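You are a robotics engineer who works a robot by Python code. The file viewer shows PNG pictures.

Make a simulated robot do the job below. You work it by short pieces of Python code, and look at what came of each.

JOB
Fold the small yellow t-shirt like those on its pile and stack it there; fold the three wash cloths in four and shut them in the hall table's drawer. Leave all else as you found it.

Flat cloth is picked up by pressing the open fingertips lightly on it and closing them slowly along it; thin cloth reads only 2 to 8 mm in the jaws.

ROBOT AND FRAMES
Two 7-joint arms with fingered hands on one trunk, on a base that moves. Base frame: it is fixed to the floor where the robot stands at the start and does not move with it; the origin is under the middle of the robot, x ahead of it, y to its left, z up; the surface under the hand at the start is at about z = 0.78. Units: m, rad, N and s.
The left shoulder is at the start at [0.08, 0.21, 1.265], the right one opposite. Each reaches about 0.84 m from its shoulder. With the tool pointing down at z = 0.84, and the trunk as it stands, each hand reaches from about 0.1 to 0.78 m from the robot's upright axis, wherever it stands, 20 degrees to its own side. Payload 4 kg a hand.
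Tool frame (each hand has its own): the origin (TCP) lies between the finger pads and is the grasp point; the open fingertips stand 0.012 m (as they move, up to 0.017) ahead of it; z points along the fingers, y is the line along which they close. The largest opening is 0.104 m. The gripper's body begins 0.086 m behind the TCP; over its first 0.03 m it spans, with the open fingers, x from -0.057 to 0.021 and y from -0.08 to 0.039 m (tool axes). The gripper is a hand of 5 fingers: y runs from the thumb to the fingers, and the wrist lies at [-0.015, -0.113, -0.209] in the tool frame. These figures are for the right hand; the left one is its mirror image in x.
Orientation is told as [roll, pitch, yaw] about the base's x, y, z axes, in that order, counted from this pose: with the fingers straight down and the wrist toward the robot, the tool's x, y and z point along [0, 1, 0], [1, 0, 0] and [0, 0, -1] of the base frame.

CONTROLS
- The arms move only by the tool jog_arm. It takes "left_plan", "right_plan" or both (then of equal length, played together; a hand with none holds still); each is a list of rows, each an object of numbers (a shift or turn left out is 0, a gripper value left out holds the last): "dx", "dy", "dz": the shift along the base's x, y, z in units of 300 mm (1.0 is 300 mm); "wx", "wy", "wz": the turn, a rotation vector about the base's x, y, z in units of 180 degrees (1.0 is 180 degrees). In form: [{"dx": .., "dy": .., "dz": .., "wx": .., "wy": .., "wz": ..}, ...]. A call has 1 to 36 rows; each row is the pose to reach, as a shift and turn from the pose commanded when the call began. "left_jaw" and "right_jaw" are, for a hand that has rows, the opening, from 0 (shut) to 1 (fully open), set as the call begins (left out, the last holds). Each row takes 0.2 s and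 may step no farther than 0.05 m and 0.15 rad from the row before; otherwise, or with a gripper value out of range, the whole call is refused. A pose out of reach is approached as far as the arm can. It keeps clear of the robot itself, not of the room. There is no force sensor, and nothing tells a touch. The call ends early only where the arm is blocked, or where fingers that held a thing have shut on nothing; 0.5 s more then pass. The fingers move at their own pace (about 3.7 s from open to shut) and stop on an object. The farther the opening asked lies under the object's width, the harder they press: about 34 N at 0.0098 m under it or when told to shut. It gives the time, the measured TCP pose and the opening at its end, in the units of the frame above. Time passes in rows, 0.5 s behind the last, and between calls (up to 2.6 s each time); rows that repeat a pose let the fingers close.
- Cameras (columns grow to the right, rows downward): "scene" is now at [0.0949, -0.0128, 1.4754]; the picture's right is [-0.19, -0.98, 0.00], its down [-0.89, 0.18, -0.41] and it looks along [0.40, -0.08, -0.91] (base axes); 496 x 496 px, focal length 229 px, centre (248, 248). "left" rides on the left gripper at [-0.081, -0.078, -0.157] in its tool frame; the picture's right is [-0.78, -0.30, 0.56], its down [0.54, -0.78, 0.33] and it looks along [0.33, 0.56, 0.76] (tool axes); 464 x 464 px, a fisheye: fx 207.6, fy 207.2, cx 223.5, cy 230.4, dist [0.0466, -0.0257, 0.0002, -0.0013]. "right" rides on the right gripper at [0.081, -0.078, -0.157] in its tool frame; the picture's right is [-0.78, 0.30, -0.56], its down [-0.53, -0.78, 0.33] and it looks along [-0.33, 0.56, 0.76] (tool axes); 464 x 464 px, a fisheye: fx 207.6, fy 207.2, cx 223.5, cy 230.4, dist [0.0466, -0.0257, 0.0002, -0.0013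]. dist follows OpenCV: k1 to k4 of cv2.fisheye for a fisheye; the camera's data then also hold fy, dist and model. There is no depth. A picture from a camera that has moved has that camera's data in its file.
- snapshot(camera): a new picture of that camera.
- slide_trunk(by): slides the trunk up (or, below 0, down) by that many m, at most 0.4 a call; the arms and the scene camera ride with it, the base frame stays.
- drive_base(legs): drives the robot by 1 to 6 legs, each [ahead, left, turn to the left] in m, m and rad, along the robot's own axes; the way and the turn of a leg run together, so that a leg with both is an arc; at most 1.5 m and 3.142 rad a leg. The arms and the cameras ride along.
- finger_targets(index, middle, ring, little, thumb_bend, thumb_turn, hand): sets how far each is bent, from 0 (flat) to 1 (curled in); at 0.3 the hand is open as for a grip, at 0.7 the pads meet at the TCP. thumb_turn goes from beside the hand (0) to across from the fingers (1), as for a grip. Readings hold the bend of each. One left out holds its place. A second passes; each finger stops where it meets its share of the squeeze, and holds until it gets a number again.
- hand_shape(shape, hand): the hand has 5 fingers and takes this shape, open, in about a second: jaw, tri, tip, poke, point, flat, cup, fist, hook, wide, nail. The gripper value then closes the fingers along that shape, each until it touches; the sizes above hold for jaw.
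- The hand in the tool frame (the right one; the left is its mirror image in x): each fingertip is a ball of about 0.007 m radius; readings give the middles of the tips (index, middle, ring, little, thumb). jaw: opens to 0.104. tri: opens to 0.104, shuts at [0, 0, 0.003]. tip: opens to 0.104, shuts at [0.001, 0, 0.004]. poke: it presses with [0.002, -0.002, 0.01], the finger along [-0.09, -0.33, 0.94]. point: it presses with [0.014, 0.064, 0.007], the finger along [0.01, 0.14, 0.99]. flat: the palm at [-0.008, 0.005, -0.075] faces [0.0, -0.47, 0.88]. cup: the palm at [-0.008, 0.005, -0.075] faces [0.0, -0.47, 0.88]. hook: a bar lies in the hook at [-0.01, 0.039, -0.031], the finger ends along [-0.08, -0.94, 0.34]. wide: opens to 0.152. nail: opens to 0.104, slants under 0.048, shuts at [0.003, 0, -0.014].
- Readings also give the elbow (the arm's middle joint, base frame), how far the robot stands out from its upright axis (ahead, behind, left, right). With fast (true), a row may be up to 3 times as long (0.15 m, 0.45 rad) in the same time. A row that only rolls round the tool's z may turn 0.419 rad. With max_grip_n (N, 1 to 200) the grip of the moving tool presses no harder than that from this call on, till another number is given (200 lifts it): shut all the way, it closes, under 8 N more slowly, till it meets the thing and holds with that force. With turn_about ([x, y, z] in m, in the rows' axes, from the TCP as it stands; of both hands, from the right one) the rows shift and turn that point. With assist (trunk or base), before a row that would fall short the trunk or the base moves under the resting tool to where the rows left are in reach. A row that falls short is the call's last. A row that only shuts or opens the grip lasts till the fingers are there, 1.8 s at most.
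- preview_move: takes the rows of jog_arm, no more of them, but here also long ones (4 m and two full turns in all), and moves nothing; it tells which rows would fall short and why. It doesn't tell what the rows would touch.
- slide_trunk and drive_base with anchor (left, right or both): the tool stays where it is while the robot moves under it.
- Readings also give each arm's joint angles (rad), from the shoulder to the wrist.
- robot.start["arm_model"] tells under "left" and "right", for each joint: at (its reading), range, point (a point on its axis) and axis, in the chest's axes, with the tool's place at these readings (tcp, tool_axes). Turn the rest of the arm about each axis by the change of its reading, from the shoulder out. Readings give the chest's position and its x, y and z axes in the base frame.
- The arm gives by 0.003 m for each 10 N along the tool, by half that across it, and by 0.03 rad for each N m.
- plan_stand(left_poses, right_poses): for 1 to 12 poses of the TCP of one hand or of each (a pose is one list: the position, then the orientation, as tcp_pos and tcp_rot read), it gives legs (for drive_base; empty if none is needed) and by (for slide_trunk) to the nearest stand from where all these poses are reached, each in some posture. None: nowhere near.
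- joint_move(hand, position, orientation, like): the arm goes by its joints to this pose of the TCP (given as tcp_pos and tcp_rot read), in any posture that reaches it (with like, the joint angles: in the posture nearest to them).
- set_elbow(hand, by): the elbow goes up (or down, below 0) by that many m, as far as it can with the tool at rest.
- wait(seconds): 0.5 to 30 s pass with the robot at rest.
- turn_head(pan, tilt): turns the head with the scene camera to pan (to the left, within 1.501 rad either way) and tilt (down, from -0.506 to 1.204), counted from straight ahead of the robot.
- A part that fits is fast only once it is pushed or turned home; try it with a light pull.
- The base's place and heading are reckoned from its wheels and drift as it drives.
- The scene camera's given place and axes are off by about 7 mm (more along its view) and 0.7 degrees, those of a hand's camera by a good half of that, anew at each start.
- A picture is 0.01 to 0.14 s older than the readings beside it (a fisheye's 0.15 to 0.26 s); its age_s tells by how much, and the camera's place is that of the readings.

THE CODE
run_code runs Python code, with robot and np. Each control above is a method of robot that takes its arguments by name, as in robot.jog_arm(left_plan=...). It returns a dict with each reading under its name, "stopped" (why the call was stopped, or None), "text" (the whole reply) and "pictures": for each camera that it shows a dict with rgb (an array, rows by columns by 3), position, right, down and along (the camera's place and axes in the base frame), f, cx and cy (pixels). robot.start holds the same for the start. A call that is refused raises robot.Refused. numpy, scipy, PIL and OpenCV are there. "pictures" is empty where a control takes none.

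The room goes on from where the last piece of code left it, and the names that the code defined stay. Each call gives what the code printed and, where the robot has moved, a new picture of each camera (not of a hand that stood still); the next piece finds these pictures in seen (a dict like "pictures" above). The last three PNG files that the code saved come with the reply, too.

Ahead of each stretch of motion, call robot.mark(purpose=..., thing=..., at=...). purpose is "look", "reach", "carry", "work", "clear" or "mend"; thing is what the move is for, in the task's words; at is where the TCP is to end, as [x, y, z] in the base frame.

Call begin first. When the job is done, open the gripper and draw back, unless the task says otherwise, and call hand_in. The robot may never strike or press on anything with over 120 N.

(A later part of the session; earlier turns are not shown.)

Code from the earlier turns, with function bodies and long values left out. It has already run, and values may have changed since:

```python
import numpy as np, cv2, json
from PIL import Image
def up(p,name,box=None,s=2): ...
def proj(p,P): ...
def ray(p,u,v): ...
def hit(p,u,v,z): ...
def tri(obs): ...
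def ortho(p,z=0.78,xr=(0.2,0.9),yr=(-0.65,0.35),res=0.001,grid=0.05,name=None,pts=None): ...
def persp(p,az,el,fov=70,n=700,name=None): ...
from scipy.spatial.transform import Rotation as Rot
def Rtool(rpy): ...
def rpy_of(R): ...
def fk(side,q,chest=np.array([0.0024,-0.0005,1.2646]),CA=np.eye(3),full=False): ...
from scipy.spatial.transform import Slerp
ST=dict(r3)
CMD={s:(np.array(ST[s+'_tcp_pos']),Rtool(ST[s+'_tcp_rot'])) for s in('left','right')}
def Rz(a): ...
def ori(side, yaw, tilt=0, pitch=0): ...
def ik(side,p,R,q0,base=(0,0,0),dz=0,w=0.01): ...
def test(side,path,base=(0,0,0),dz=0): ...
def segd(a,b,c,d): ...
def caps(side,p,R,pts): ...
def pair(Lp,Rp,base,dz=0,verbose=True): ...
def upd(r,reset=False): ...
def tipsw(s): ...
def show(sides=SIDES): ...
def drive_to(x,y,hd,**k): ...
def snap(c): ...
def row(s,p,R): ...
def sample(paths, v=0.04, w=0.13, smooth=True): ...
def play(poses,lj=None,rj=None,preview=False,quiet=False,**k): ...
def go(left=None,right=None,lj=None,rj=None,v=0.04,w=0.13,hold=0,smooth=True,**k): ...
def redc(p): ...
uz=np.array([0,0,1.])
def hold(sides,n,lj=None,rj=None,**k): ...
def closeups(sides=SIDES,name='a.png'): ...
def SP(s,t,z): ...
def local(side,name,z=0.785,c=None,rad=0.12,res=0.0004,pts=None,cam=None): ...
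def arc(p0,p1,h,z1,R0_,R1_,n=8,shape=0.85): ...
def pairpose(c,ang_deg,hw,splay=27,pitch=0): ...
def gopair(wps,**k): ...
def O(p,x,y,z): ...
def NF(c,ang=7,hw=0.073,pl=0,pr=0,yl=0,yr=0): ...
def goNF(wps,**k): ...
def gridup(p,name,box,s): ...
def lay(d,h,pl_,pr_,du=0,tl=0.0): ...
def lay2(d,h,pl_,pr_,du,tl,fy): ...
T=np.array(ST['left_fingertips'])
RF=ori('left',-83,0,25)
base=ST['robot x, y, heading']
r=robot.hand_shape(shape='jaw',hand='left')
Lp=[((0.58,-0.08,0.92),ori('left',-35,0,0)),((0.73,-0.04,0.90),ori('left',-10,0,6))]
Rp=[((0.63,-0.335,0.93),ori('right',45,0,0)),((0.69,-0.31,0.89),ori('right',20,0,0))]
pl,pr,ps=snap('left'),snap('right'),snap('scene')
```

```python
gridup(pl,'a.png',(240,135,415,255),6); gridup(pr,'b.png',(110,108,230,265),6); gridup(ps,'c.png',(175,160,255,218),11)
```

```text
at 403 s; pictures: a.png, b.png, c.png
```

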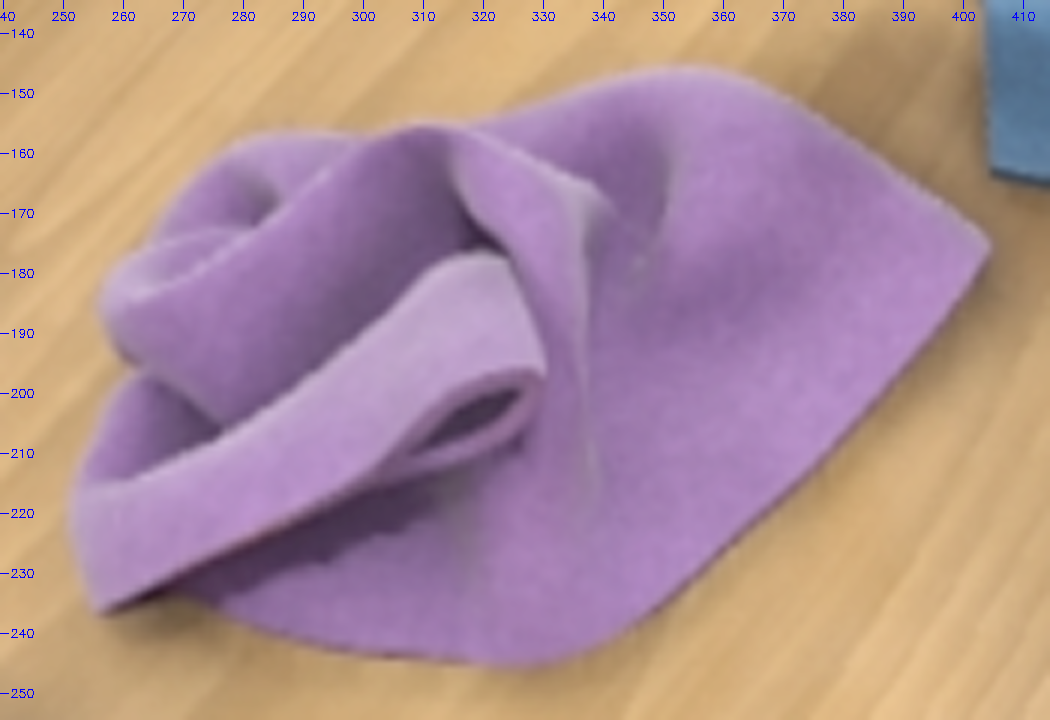

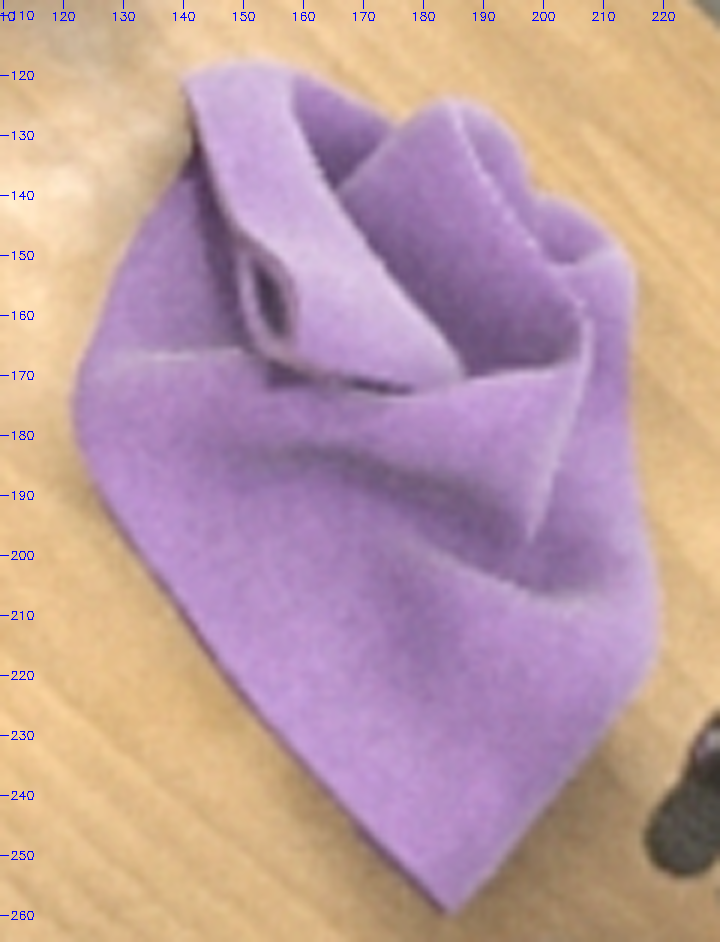

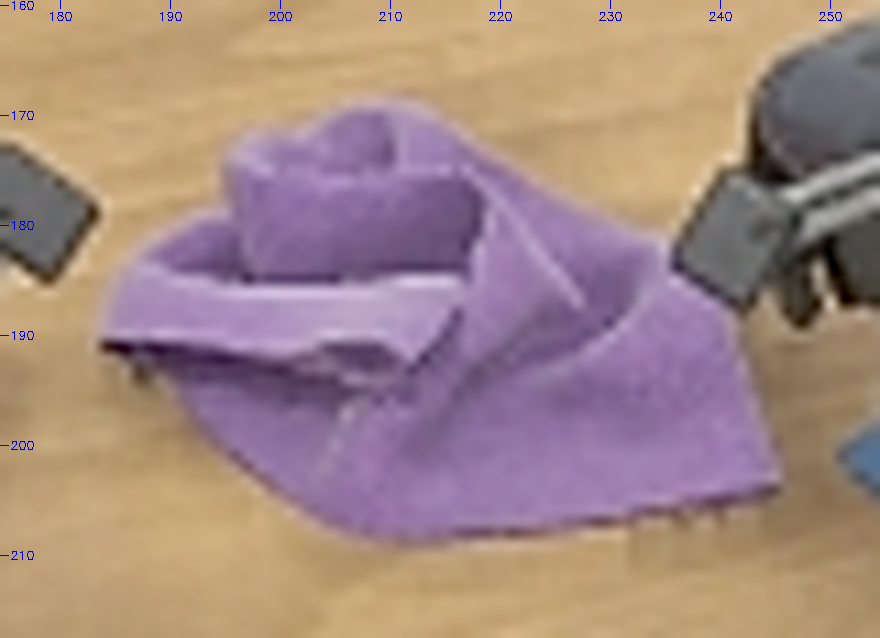

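```python
A,e=tri([(pl,404.5,175),(pr,184,259.5)]); print(A.round(4),e, hit(pr,184,259.5,0.783).round(4))
C,e=tri([(pl,256,237),(pr,140,121)]); print(C.round(4),e)
def cornerpose(side,P,yaw,d=0.03,z=0.7905,tilt=4,pitch=0):
    u=Rz(yaw)@np.array([1.,0,0]); return np.array([P[0],P[1],0])+d*u+z*uz, ori(side,yaw,tilt,pitch)
A=hit(pr,184,259.5,0.783)
p,R=cornerpose('right',A,45,0.029)
go(right=[(p+0.03*uz,R),(p,R)],rj=0.36,v=[0.04,0.012])
closeups(sides=('right',),name='a.png')
```

```text
[ 0.7252 -0.2939  0.7763] [0.0019, 0.0019] [ 0.7197 -0.2926  0.783 ]
[ 0.811  -0.0638  0.7954] [0.0019, 0.0019]
t 405.1 stopped None base [0.0994, -0.2032, 0.139] chest z 1.2653
  right [ 0.7415 -0.2716  0.7948] dev mm [1.3 0.5 4.3] rot dev [ 0.006 -0.01  -0.   ] open 0.0379 tip bottom z [0.7834 0.7858 0.7903 0.8034 0.7844] elb [ 0.39 -0.48  1.04]
at 405 s; pictures: scene, right, a.png
```

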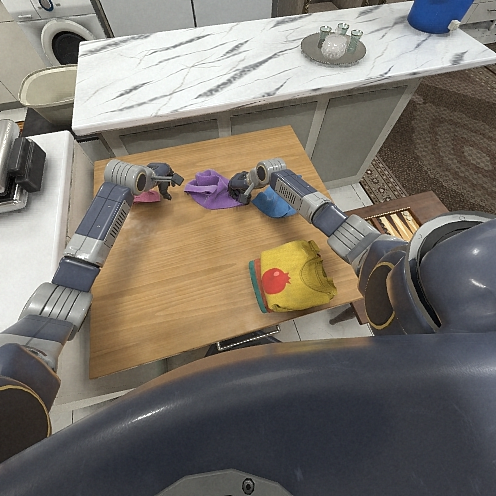

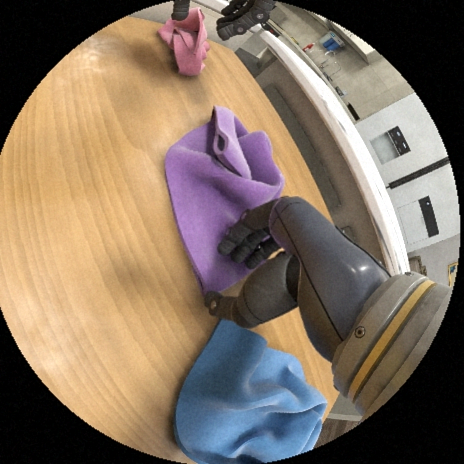

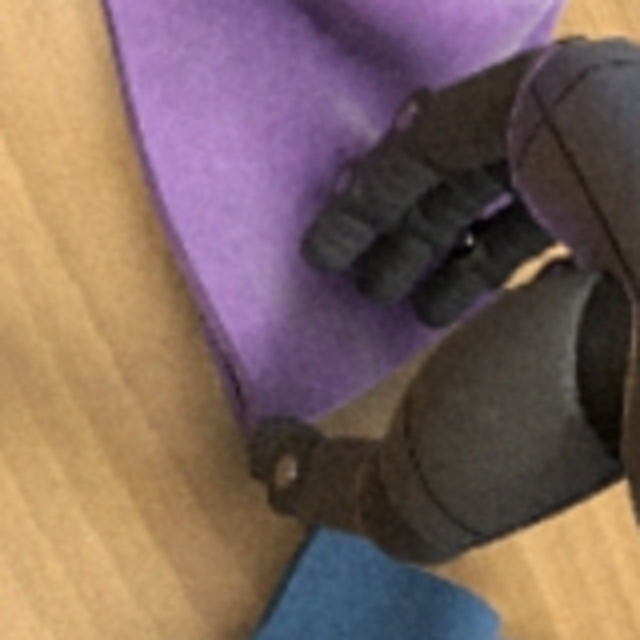

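```python
robot.mark(purpose='work',thing='purple wash cloth',at=[0.6,-0.25,1.1])
hold(['right'],2,rj=0)
print(ST['right_fingertips'])
go(right=[(p+np.array([-0.005,0,0.05]),R)],v=0.02)
closeups(sides=('right',),name='a.png')
```

```text
t 407.9 stopped None base [0.0994, -0.2032, 0.139] chest z 1.2652
  right [ 0.7427 -0.271   0.7958] dev mm [2.5 1.1 5.3] rot dev [ 0.006 -0.01  -0.   ] open 0.0 tip bottom z [0.7841 0.7867 0.7909 0.8036 0.7847] elb [ 0.39 -0.48  1.04]
[[0.0051, 0.0018, 0.0044], [-0.0119, 0.0032, 0.003], [-0.0277, 0.0003, -0.0001], [-0.043, 0.0014, -0.0117], [0.0015, -0.009, 0.0039]]
t 408.9 stopped None base [0.0994, -0.2032, 0.139] chest z 1.2651
  right [ 0.7357 -0.2721  0.8408] dev mm [0.5 0.  0.3] rot dev [-0.    -0.003 -0.   ] open 0.0 tip bottom z [0.8293 0.8313 0.8359 0.8488 0.8326] elb [ 0.39 -0.5   1.05]
at 409 s; pictures: scene, right, a.png
```

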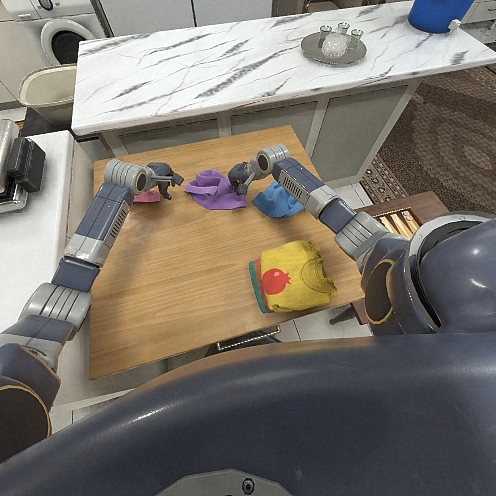

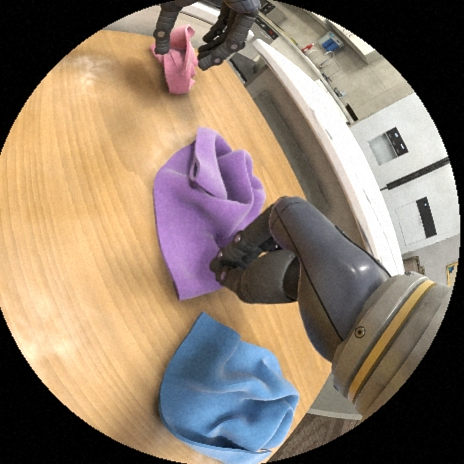

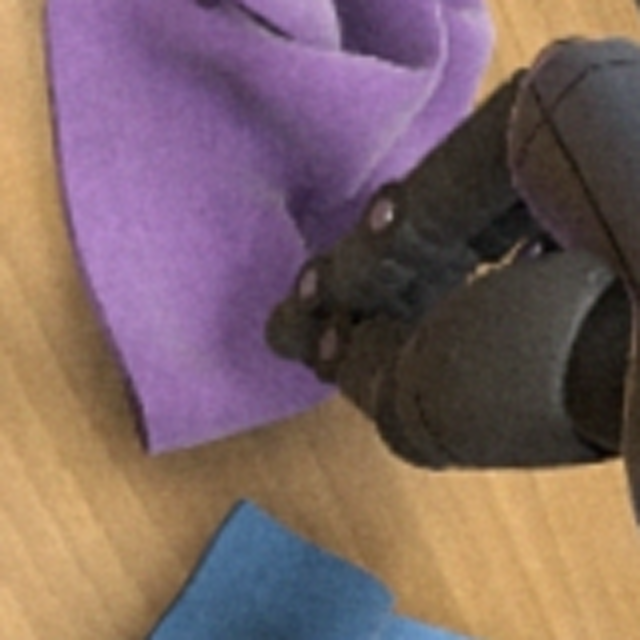

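```python
pr=snap('right'); u0,v0=proj(pr,ST['right_tcp_pos']).astype(int)
A=hit(pr,u0-80+150/4,v0-80+452/4,0.783); print(A.round(4))
robot.mark(purpose='mend',thing='purple wash cloth',at=[0.755,-0.26,0.793])
p,R=cornerpose('right',A,45,0.052,z=0.793,tilt=3)
go(right=[(p+0.035*uz,R),(p+0.02*uz,R),(p,R)],rj=0.62,v=[0.005,0.005,0.008])
print(tipsw('right').round(4))
closeups(sides=('right',),name='a.png')
hold(['right'],2,rj=0.3)
closeups(sides=('right',),name='b.png')
```

```text
[ 0.7115 -0.2933  0.783 ]
t 412.2 stopped None base [0.0994, -0.2032, 0.139] chest z 1.2652
  right [ 0.7489 -0.256   0.795 ] dev mm [0.7 0.5 2. ] rot dev [-0.    -0.008  0.002] open 0.0636 tip bottom z [0.7846 0.7859 0.7898 0.8029 0.7846] elb [ 0.4  -0.47  1.05]
[[ 0.7726 -0.2241  0.7916]
 [ 0.7844 -0.2373  0.7929]
 [ 0.7965 -0.2463  0.7968]
 [ 0.8078 -0.2558  0.8099]
 [ 0.72   -0.2847  0.7916]]
t 414.0 stopped None base [0.0994, -0.2032, 0.139] chest z 1.2651
  right [ 0.7487 -0.2558  0.7945] dev mm [0.5 0.7 1.5] rot dev [ 0.001 -0.006  0.002] open 0.0178 tip bottom z [0.7845 0.7848 0.7876 0.8022 0.7878] elb [ 0.4  -0.47  1.05]
at 414 s; pictures: scene, right, a.png, b.png
```

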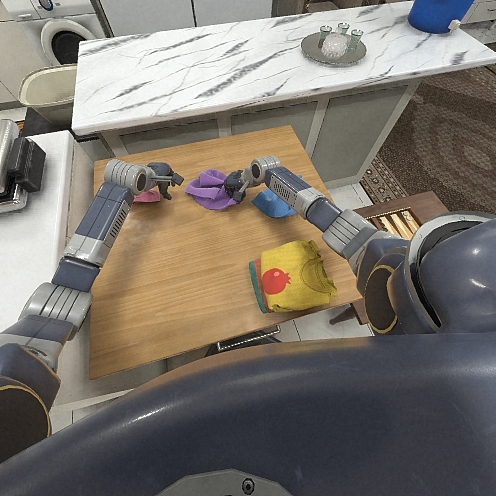

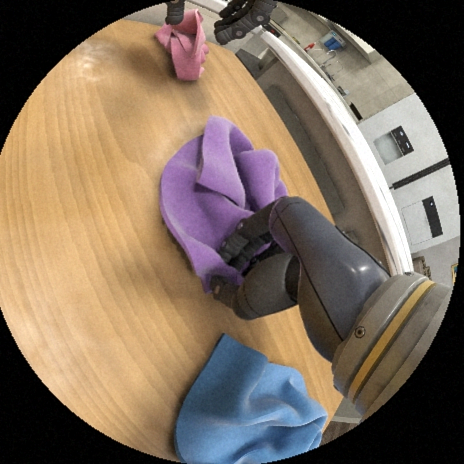

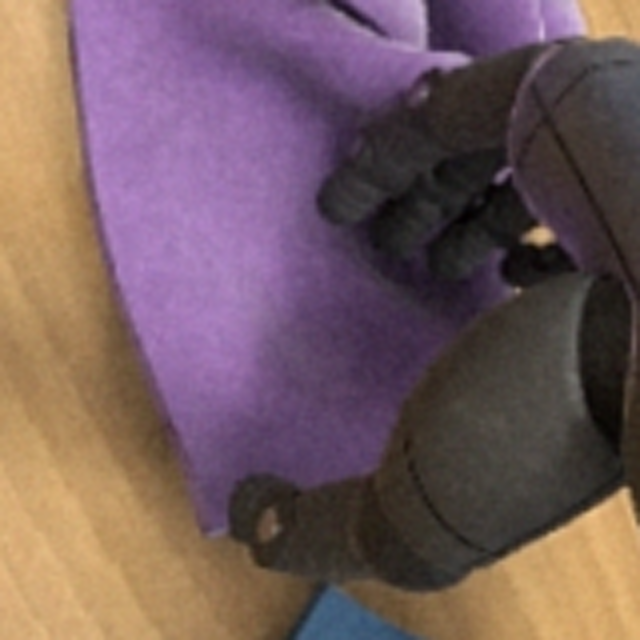

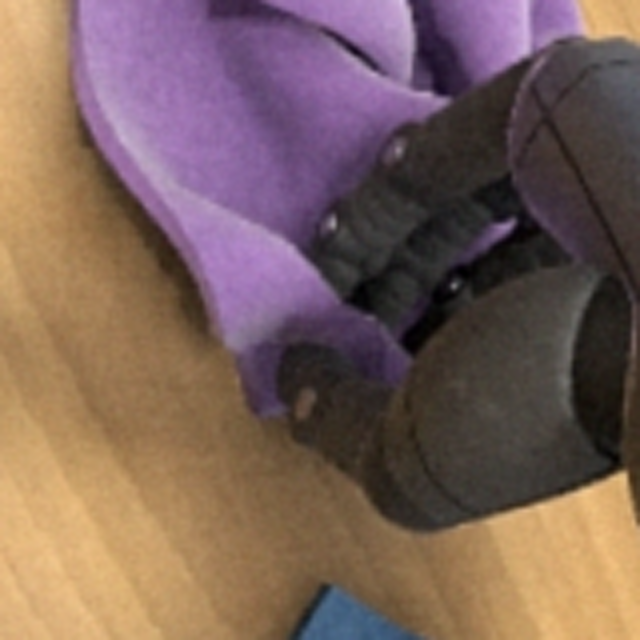

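```python
robot.mark(purpose='work',thing='purple wash cloth',at=[0.63,-0.2,1.13])
hold(['right'],1,rj=0,quiet=True)
print(ST['right_fingertips'],ST['right_opening'])
Rp=[((0.74,-0.25,0.87),R),((0.70,-0.22,1.02),ori('right',42,0,15)),((0.64,-0.20,1.14),ori('right',40,0,30))]
Lp=[((0.70,-0.01,0.905),ori('left',-15,0,8)),((0.63,0.03,0.91),ori('left',-35,0,15)),((0.57,0.04,0.91),ori('left',-50,0,22))]
pair(Lp,Rp,base)
go(left=Lp,right=Rp,v=[0.025,0.04,0.04],hold=2)
pl,pr,ps=snap('left'),snap('right'),snap('scene')
up(ps,'a.png',(120,90,360,290),4); up(pl,'b.png',s=2)
```

```text
[[0.0059, 0.0071, 0.0026], [-0.0116, 0.0079, 0.0026], [-0.0279, 0.0047, 0.0011], [-0.0426, 0.0054, -0.0127], [0.001, -0.0089, 0.0007]] 0.0048
  gap 0.136 | l e0.000 a0.00 ext0.43 q6 -1.00 elb[0.29 0.13 1.01] | r e0.000 a0.00 ext0.53 q6 -0.90 elb[ 0.4  -0.49  1.08]
  gap 0.213 | l e0.000 a0.00 ext0.40 q6 -1.13 elb[0.22 0.12 0.99] | r e0.000 a0.00 ext0.42 q6 -1.05 elb[ 0.38 -0.52  1.07]
  gap 0.271 | l e0.000 a0.00 ext0.40 q6 -1.39 elb[0.19 0.1  0.98] | r e0.000 a0.00 ext0.32 q6 -1.13 elb[ 0.37 -0.52  1.06]
t 419.6 stopped None base [0.0994, -0.2032, 0.139] chest z 1.2648
  left [0.5708 0.04   0.9098] dev mm [ 0.8  0.  -0.2] rot dev [-0.004 -0.001 -0.001] open 0.0355 tip bottom z [0.9089 0.909  0.9132 0.9245 0.8908] elb [0.17 0.15 1.  ]
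  right [ 0.6401 -0.1995  1.1395] dev mm [ 0.1  0.5 -0.5] rot dev [ 0.003  0.002 -0.   ] open 0.0 tip bottom z [1.1306 1.1305 1.1326 1.1439 1.1266] elb [ 0.38 -0.52  1.05]
at 420 s; pictures: scene, right, left, a.png, b.png
```

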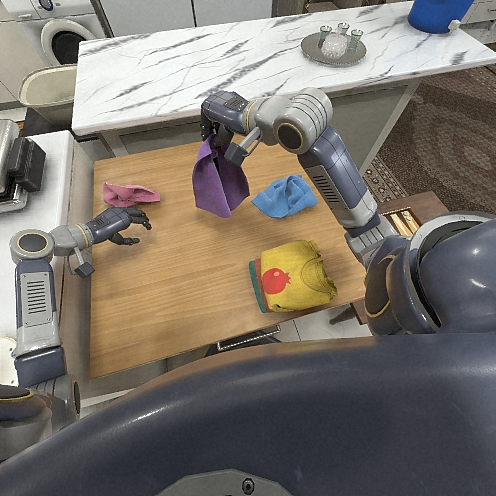

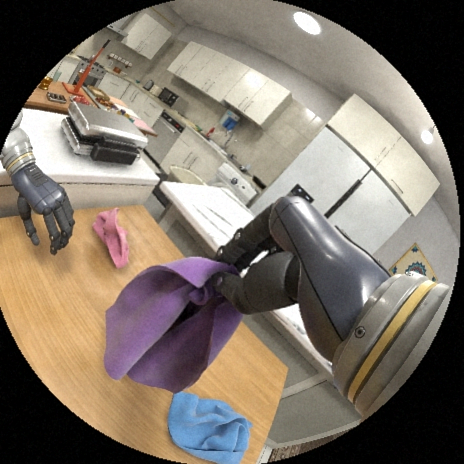

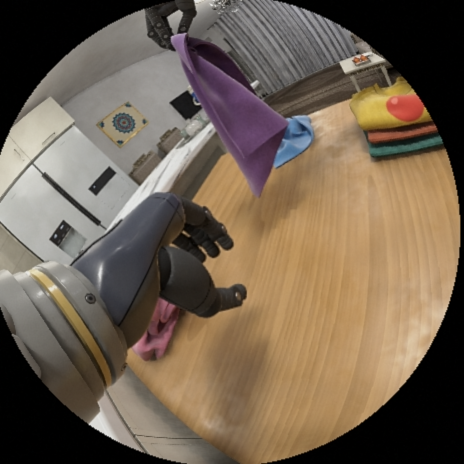

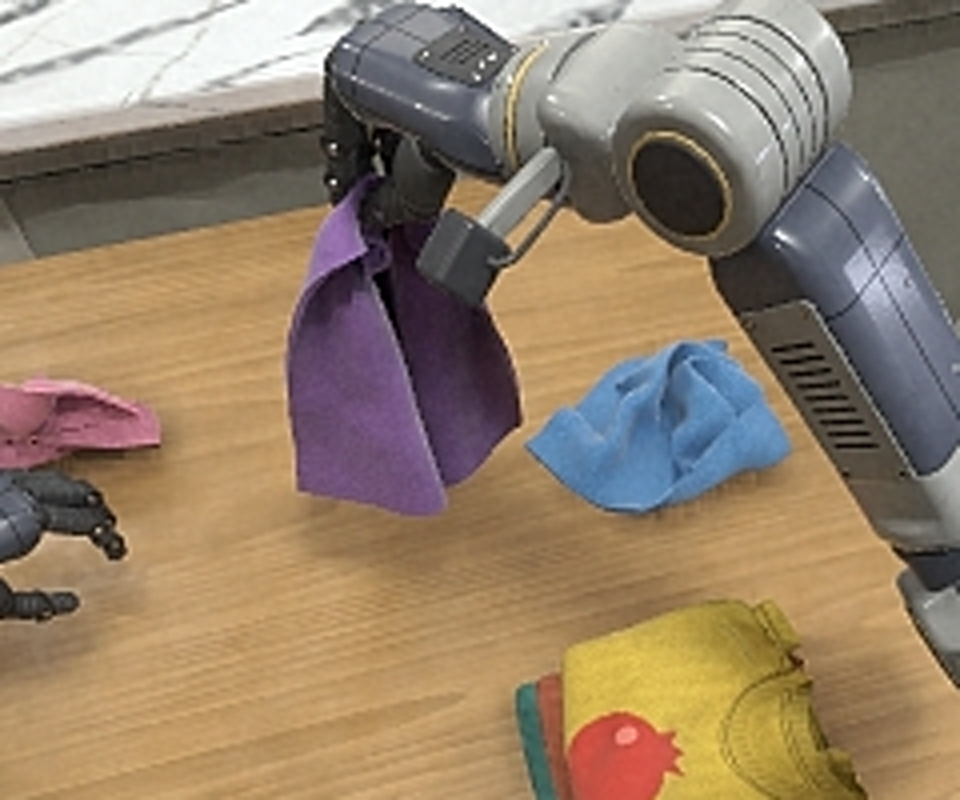

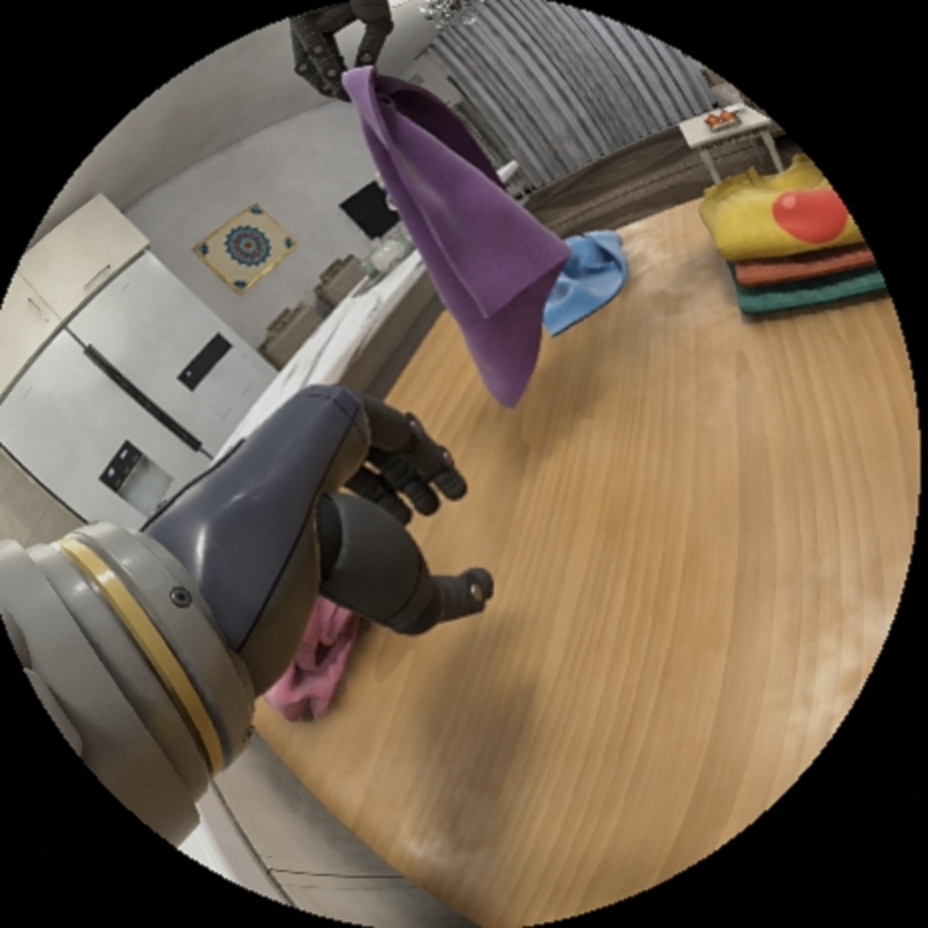

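```python
gridup(pl,'a.png',(160,20,310,215),5); gridup(pr,'b.png',(90,240,260,400),5); gridup(ps,'c.png',(180,125,260,225),9)
```

```text
at 420 s; pictures: a.png, b.png, c.png
```

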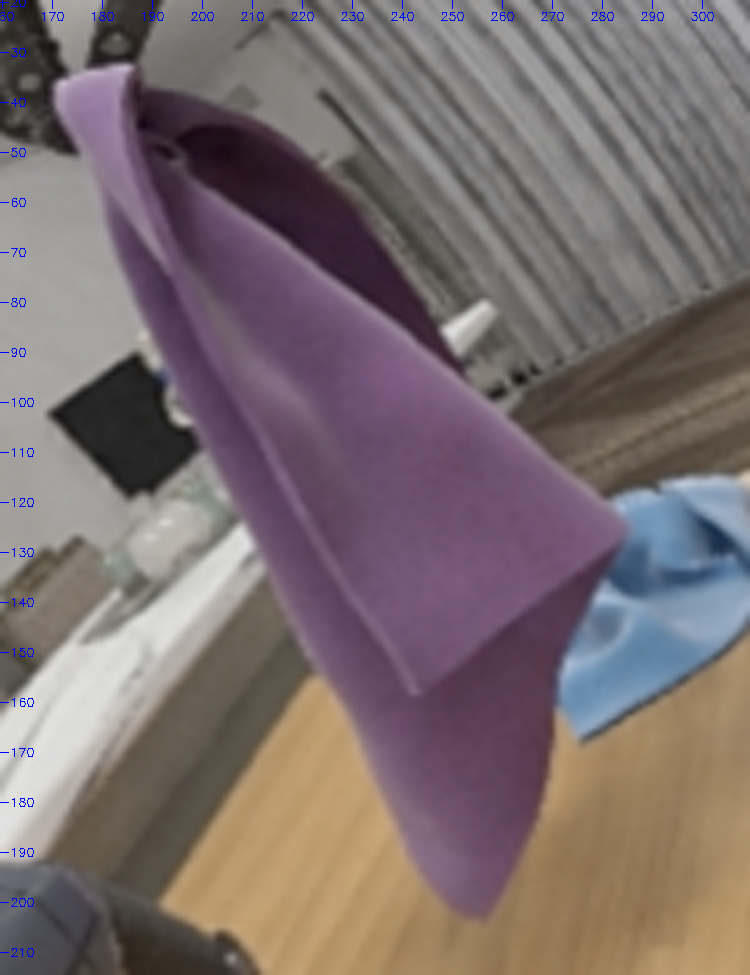

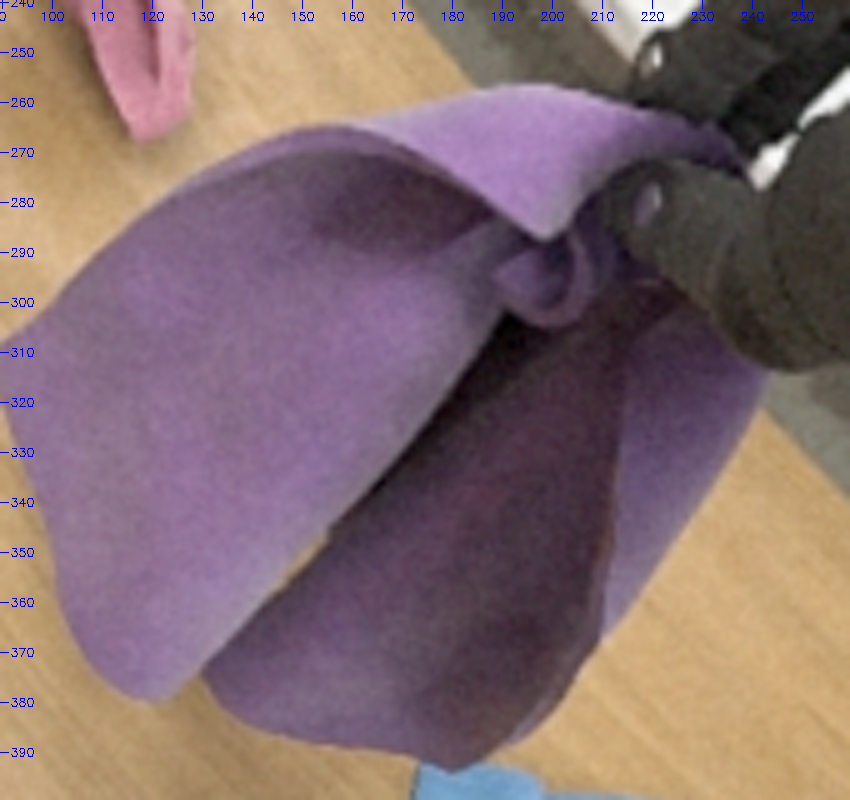

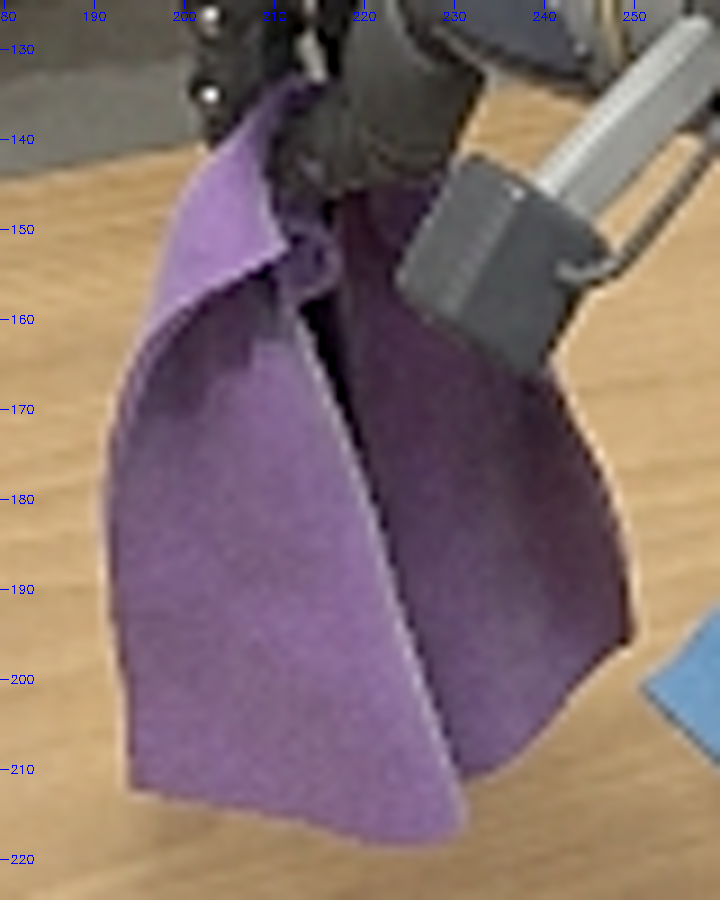

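```python
for n,o in (('B lr',[(pl,243,158.5),(pr,89,309)]),('B ls',[(pl,243,158.5),(ps,194,212.5)]),('fold',[(pl,284,125),(pr,120,379)]),('fold s',[(pl,284,125),(ps,230,217)]),('edge up',[(pl,193,73),(pr,150,266)]),('C',[(pl,256,203),(ps,228,212)])):
    X,e=tri(o); print(n,X.round(3),e)
print(np.array(pl['position']).round(3))
```

```text
B lr [ 0.607 -0.113  0.931] [0.0093, 0.0093]
B ls [ 0.614 -0.113  0.932] [0.0038, 0.0038]
fold [ 0.596 -0.23   0.913] [0.0039, 0.0039]
fold s [ 0.591 -0.216  0.918] [0.0021, 0.0021]
edge up [ 0.623 -0.15   1.072] [0.0054, 0.0054]
C [ 0.742 -0.207  0.761] [0.0194, 0.0194]
[0.425 0.089 1.027]
at 420 s; pictures: none, as the robot has not moved
```

```python
robot.mark(purpose='reach',thing='purple wash cloth',at=[0.61,-0.14,0.948])
RL=ori('left',-4,-68,0)
Lp=[((0.605,-0.02,0.955),ori('left',-15,-45,6)),((0.611,-0.085,0.955),RL)]
pair(Lp,[CMD['right']]*2,base)
go(left=Lp,lj=0.46,v=0.035)
pl,pr,ps=snap('left'),snap('right'),snap('scene')
gridup(pl,'a.png',(140,120,340,330),4); gridup(ps,'b.png',(150,125,260,235),8); gridup(pr,'c.png',(30,230,230,400),4)
```

```text
gap 0.226 | l e0.000 a0.00 ext0.41 q6 -1.24 elb[0.23 0.14 1.  ] | r e0.000 a0.00 ext0.32 q6 -1.10 elb[ 0.37 -0.53  1.07]
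  gap 0.197 | l e0.000 a0.00 ext0.43 q6 -1.11 elb[0.21 0.1  0.98] | r e0.000 a0.00 ext0.32 q6 -1.10 elb[ 0.37 -0.53  1.07]
t 423.3 stopped None base [0.0994, -0.2032, 0.139] chest z 1.2649
  left [ 0.6117 -0.0853  0.9546] dev mm [ 0.7 -0.3 -0.4] rot dev [-0.002 -0.002  0.004] open 0.0473 tip bottom z [0.9524 0.936  0.9231 0.9118 0.946 ] elb [0.21 0.12 0.99]
at 424 s; pictures: scene, left, a.png, b.png, c.png
```

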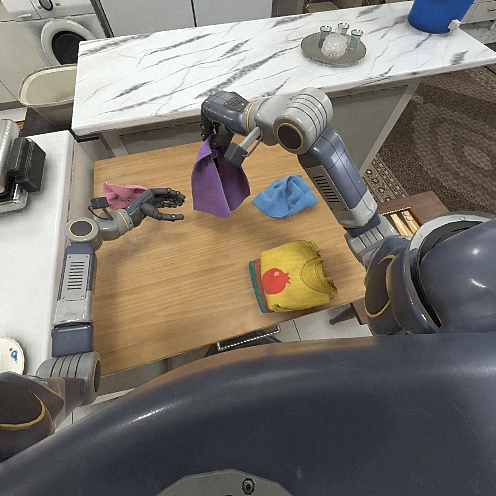

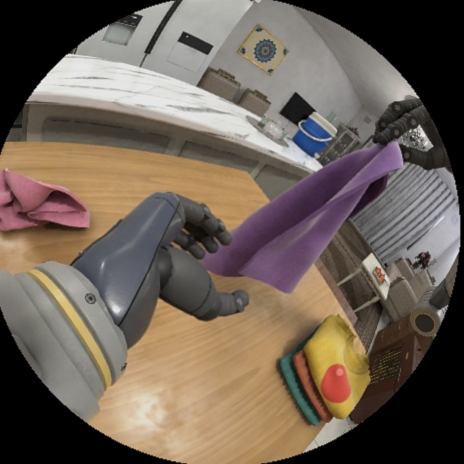

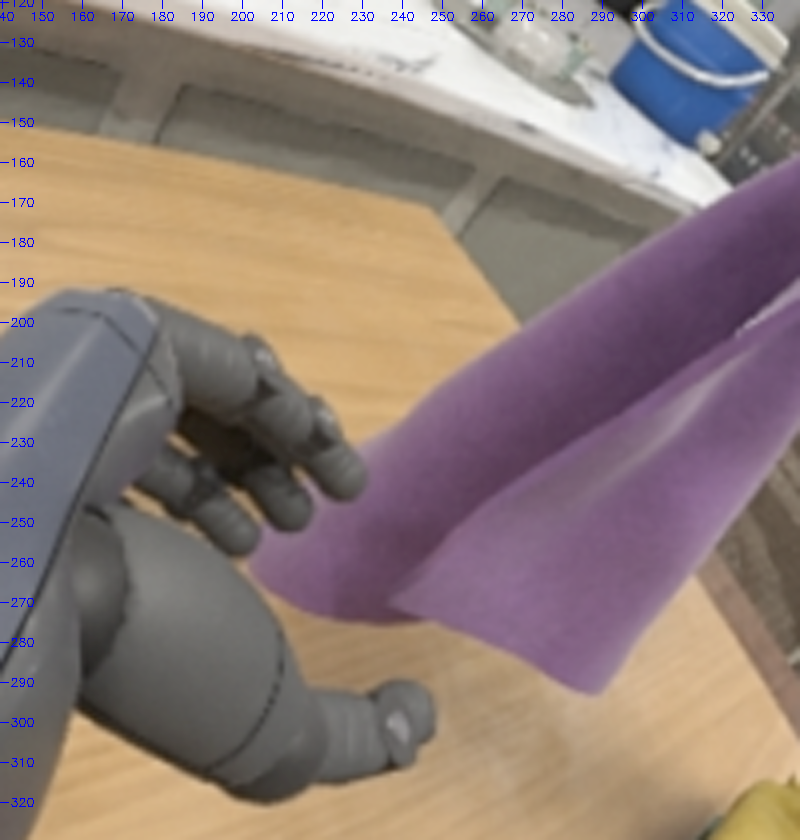

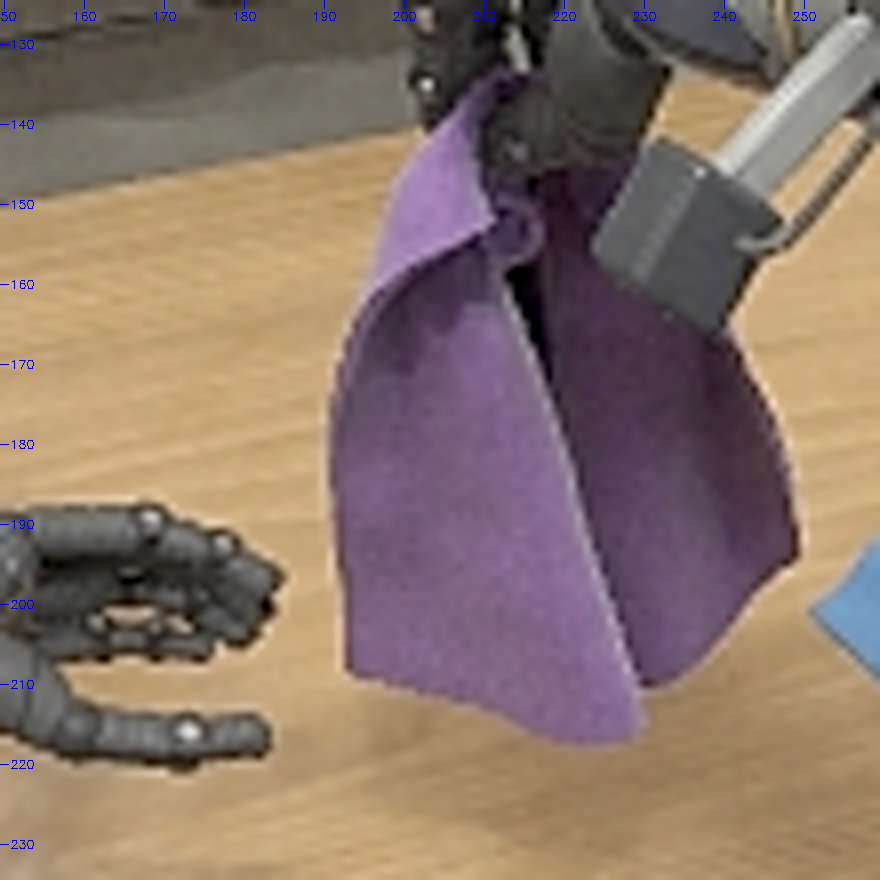

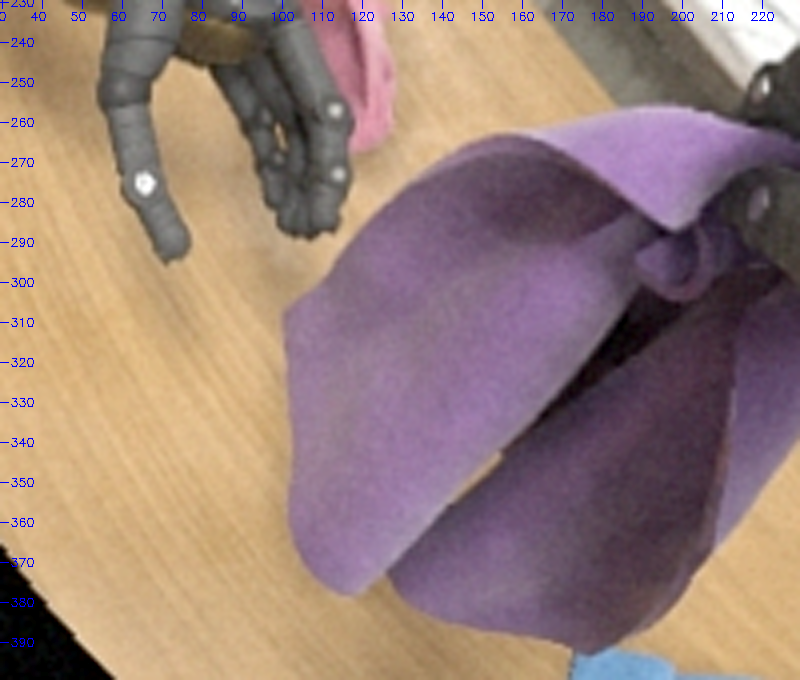

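```python
pl,pr,ps=snap('left'),snap('right'),snap('scene')
gridup(pl,'a.png',(190,210,310,330),6); gridup(pr,'c.png',(50,260,170,380),6); gridup(ps,'b.png',(160,170,240,230),10)
for n,o in (('B lr',[(pl,237,270),(pr,100,308)]),('B ls',[(pl,237,270),(ps,192.5,209)])):
    X,e=tri(o); print(n,X.round(3),e)
print(tipsw('left').round(3))
```

```text
B lr [ 0.62  -0.122  0.931] [0.0025, 0.0025]
B ls [ 0.617 -0.113  0.94 ] [0.0003, 0.0003]
[[ 0.642 -0.093  0.959]
 [ 0.643 -0.088  0.943]
 [ 0.643 -0.077  0.93 ]
 [ 0.646 -0.06   0.919]
 [ 0.58  -0.086  0.953]]
at 425 s; pictures: a.png, c.png, b.png
```

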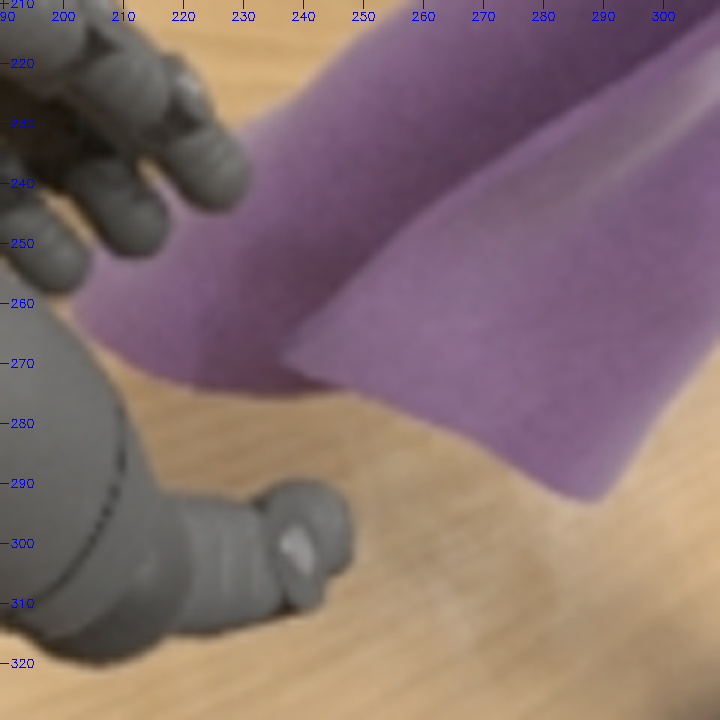

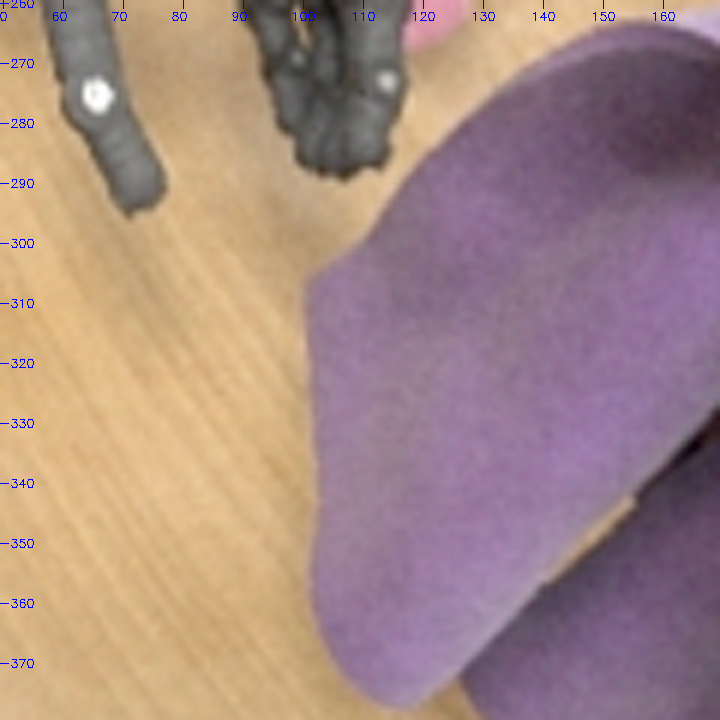

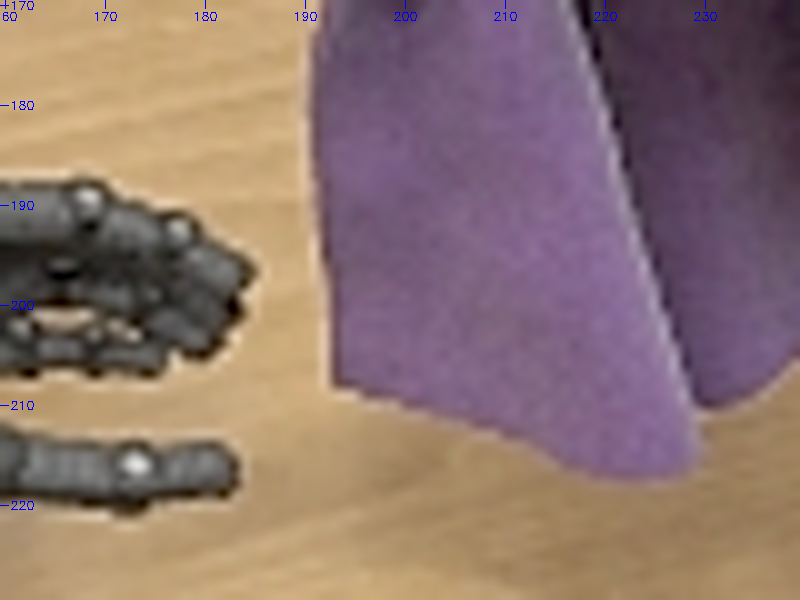

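```python
go(left=[((0.616,-0.143,0.953),RL)],v=0.02,quiet=True)
hold(['left'],2,lj=0)
print(ST['left_fingertips'])
closeups(sides=('left',),name='a.png'); gridup(snap('scene'),'b.png',(150,125,260,235),8)
```

```text
t 430.1 stopped None base [0.0994, -0.2032, 0.139] chest z 1.2645
  left [ 0.6166 -0.1433  0.9531] dev mm [ 0.6 -0.3  0.1] rot dev [ 0.002 -0.002  0.002] open 0.0 tip bottom z [0.9511 0.9382 0.9211 0.9104 0.9466] elb [0.22 0.11 0.99]
[[-0.0074, 0.0048, 0.005], [0.0069, 0.0041, 0.004], [0.0266, -0.0004, 0.001], [0.0433, 0.0018, -0.0116], [-0.0018, -0.007, 0.0031]]
at 431 s; pictures: scene, left, a.png, b.png
```

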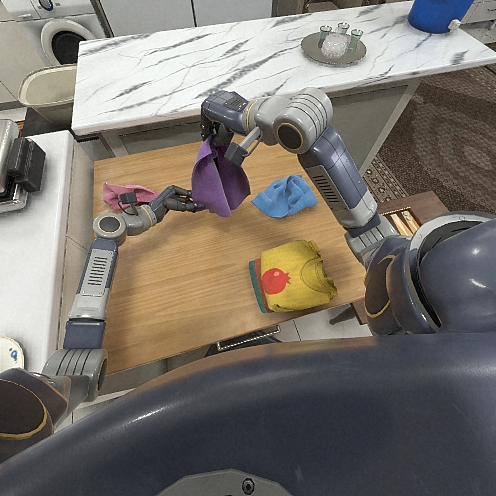

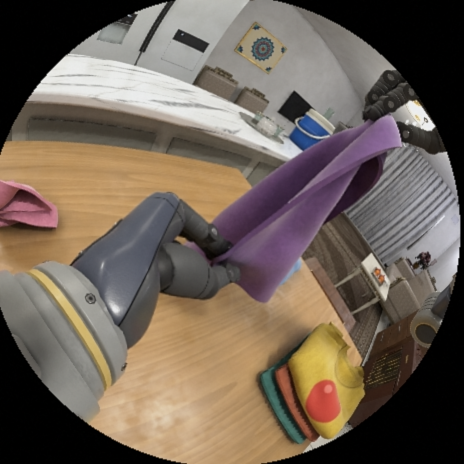

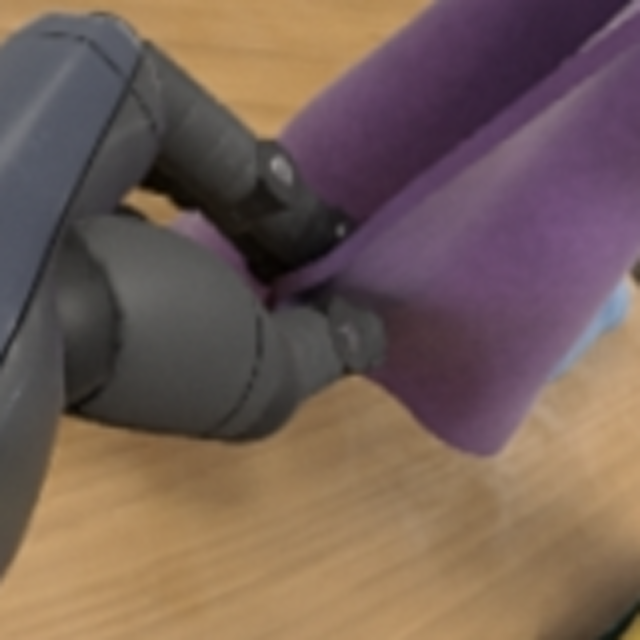

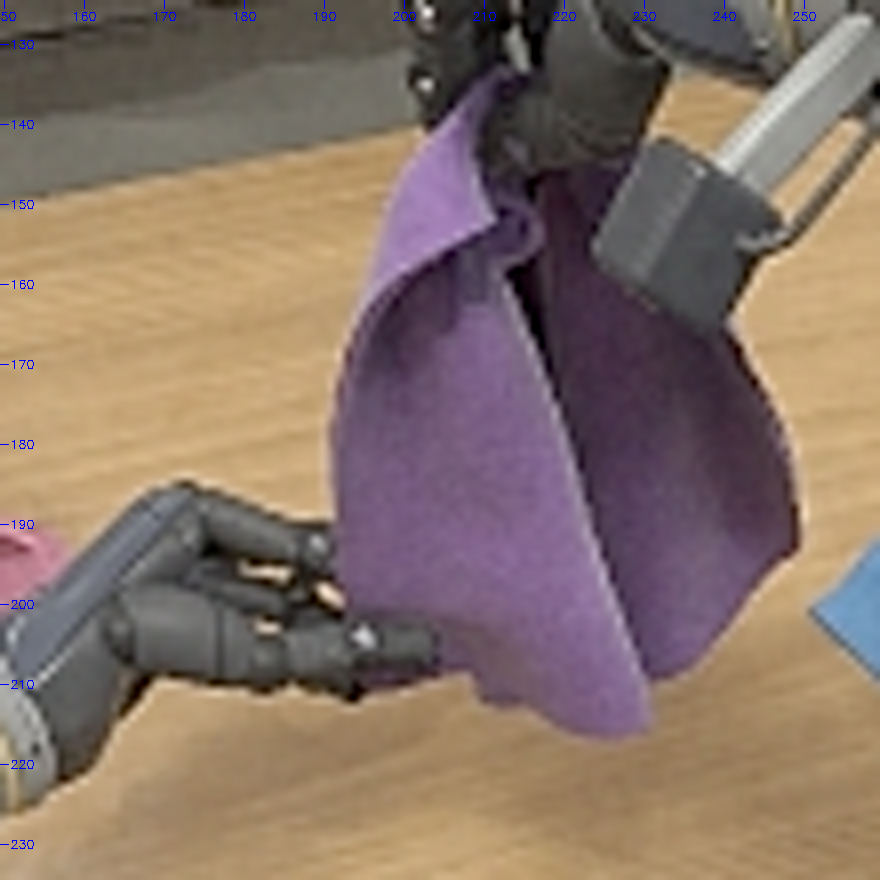

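```python
robot.mark(purpose='work',thing='purple wash cloth',at=[0.655,-0.02,1.08])
def side2(c,ang,hw,tilt=-22,pitch=10,splay=10):
    u=Rz(ang)@np.array([0,1.,0]); c=np.array(c,float)
    return (c+hw*u,ori('left',ang-splay,tilt,pitch)),(c-hw*u,ori('right',ang+splay,tilt,pitch))
def go2(W,**k): return go(left=[w[0] for w in W],right=[w[1] for w in W],**k)
def level(l1,r1,n=4,dist=None):
    (l0,Rl0),(r0,Rr0)=CMD['left'],CMD['right']; out=[]
    d0=l0-r0; d1=l1[0]-r1[0]; rot=Rot.align_vectors([d1/np.linalg.norm(d1)],[d0/np.linalg.norm(d0)])[0].as_rotvec()
    SL=Slerp([0,1],Rot.from_matrix([Rl0,l1[1]])); SR=Slerp([0,1],Rot.from_matrix([Rr0,r1[1]]))
    for u in np.linspace(0,1,n+1)[1:]:
        c=(l0+r0)/2*(1-u)+(l1[0]+r1[0])/2*u
        d=Rot.from_rotvec(rot*u).apply(d0/np.linalg.norm(d0))*(np.linalg.norm(d0)*(1-u)+np.linalg.norm(d1)*u)
        out.append(((c+d/2,SL(u).as_matrix()),(c-d/2,SR(u).as_matrix())))
    return out
W=level(*side2((0.67,-0.12,1.08),8,0.098,pitch=15))
pair([w[0] for w in W],[w[1] for w in W],base)
go2(W,v=0.035,hold=2)
pl,pr,ps=snap('left'),snap('right'),snap('scene')
gridup(ps,'a.png',(130,110,290,240),6); Image.fromarray(np.hstack([pl['rgb'],pr['rgb']])).resize((1392,696)).save('b.png')
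```

```text
gap 0.170 | l e0.000 a0.00 ext0.39 q6 -1.03 elb[0.22 0.1  0.98] | r e0.000 a0.00 ext0.34 q6 -1.15 elb[ 0.37 -0.53  1.07]
  gap 0.169 | l e0.000 a0.00 ext0.36 q6 -1.10 elb[0.24 0.12 0.99] | r e0.000 a0.00 ext0.35 q6 -1.17 elb[ 0.37 -0.53  1.07]
  gap 0.167 | l e0.000 a0.00 ext0.34 q6 -1.18 elb[0.26 0.14 1.01] | r e0.000 a0.00 ext0.37 q6 -1.18 elb[ 0.37 -0.52  1.06]
  gap 0.135 | l e0.000 a0.00 ext0.32 q6 -1.28 elb[0.29 0.17 1.04] | r e0.000 a0.00 ext0.38 q6 -1.19 elb[ 0.37 -0.51  1.06]
t 433.6 stopped None base [0.0994, -0.2032, 0.139] chest z 1.264
  left [ 0.6569 -0.0231  1.08  ] dev mm [ 0.5 -0.1  0. ] rot dev [-0.002 -0.004  0.002] open 0.0 tip bottom z [1.0725 1.0677 1.062  1.0675 1.0692] elb [0.28 0.19 1.06]
  right [ 0.684  -0.216   1.0794] dev mm [ 0.4  1.  -0.6] rot dev [ 0.003  0.002 -0.   ] open 0.0 tip bottom z [1.0714 1.0651 1.0624 1.0676 1.0688] elb [ 0.38 -0.5   1.04]
at 434 s; pictures: scene, right, left, a.png, b.png
```

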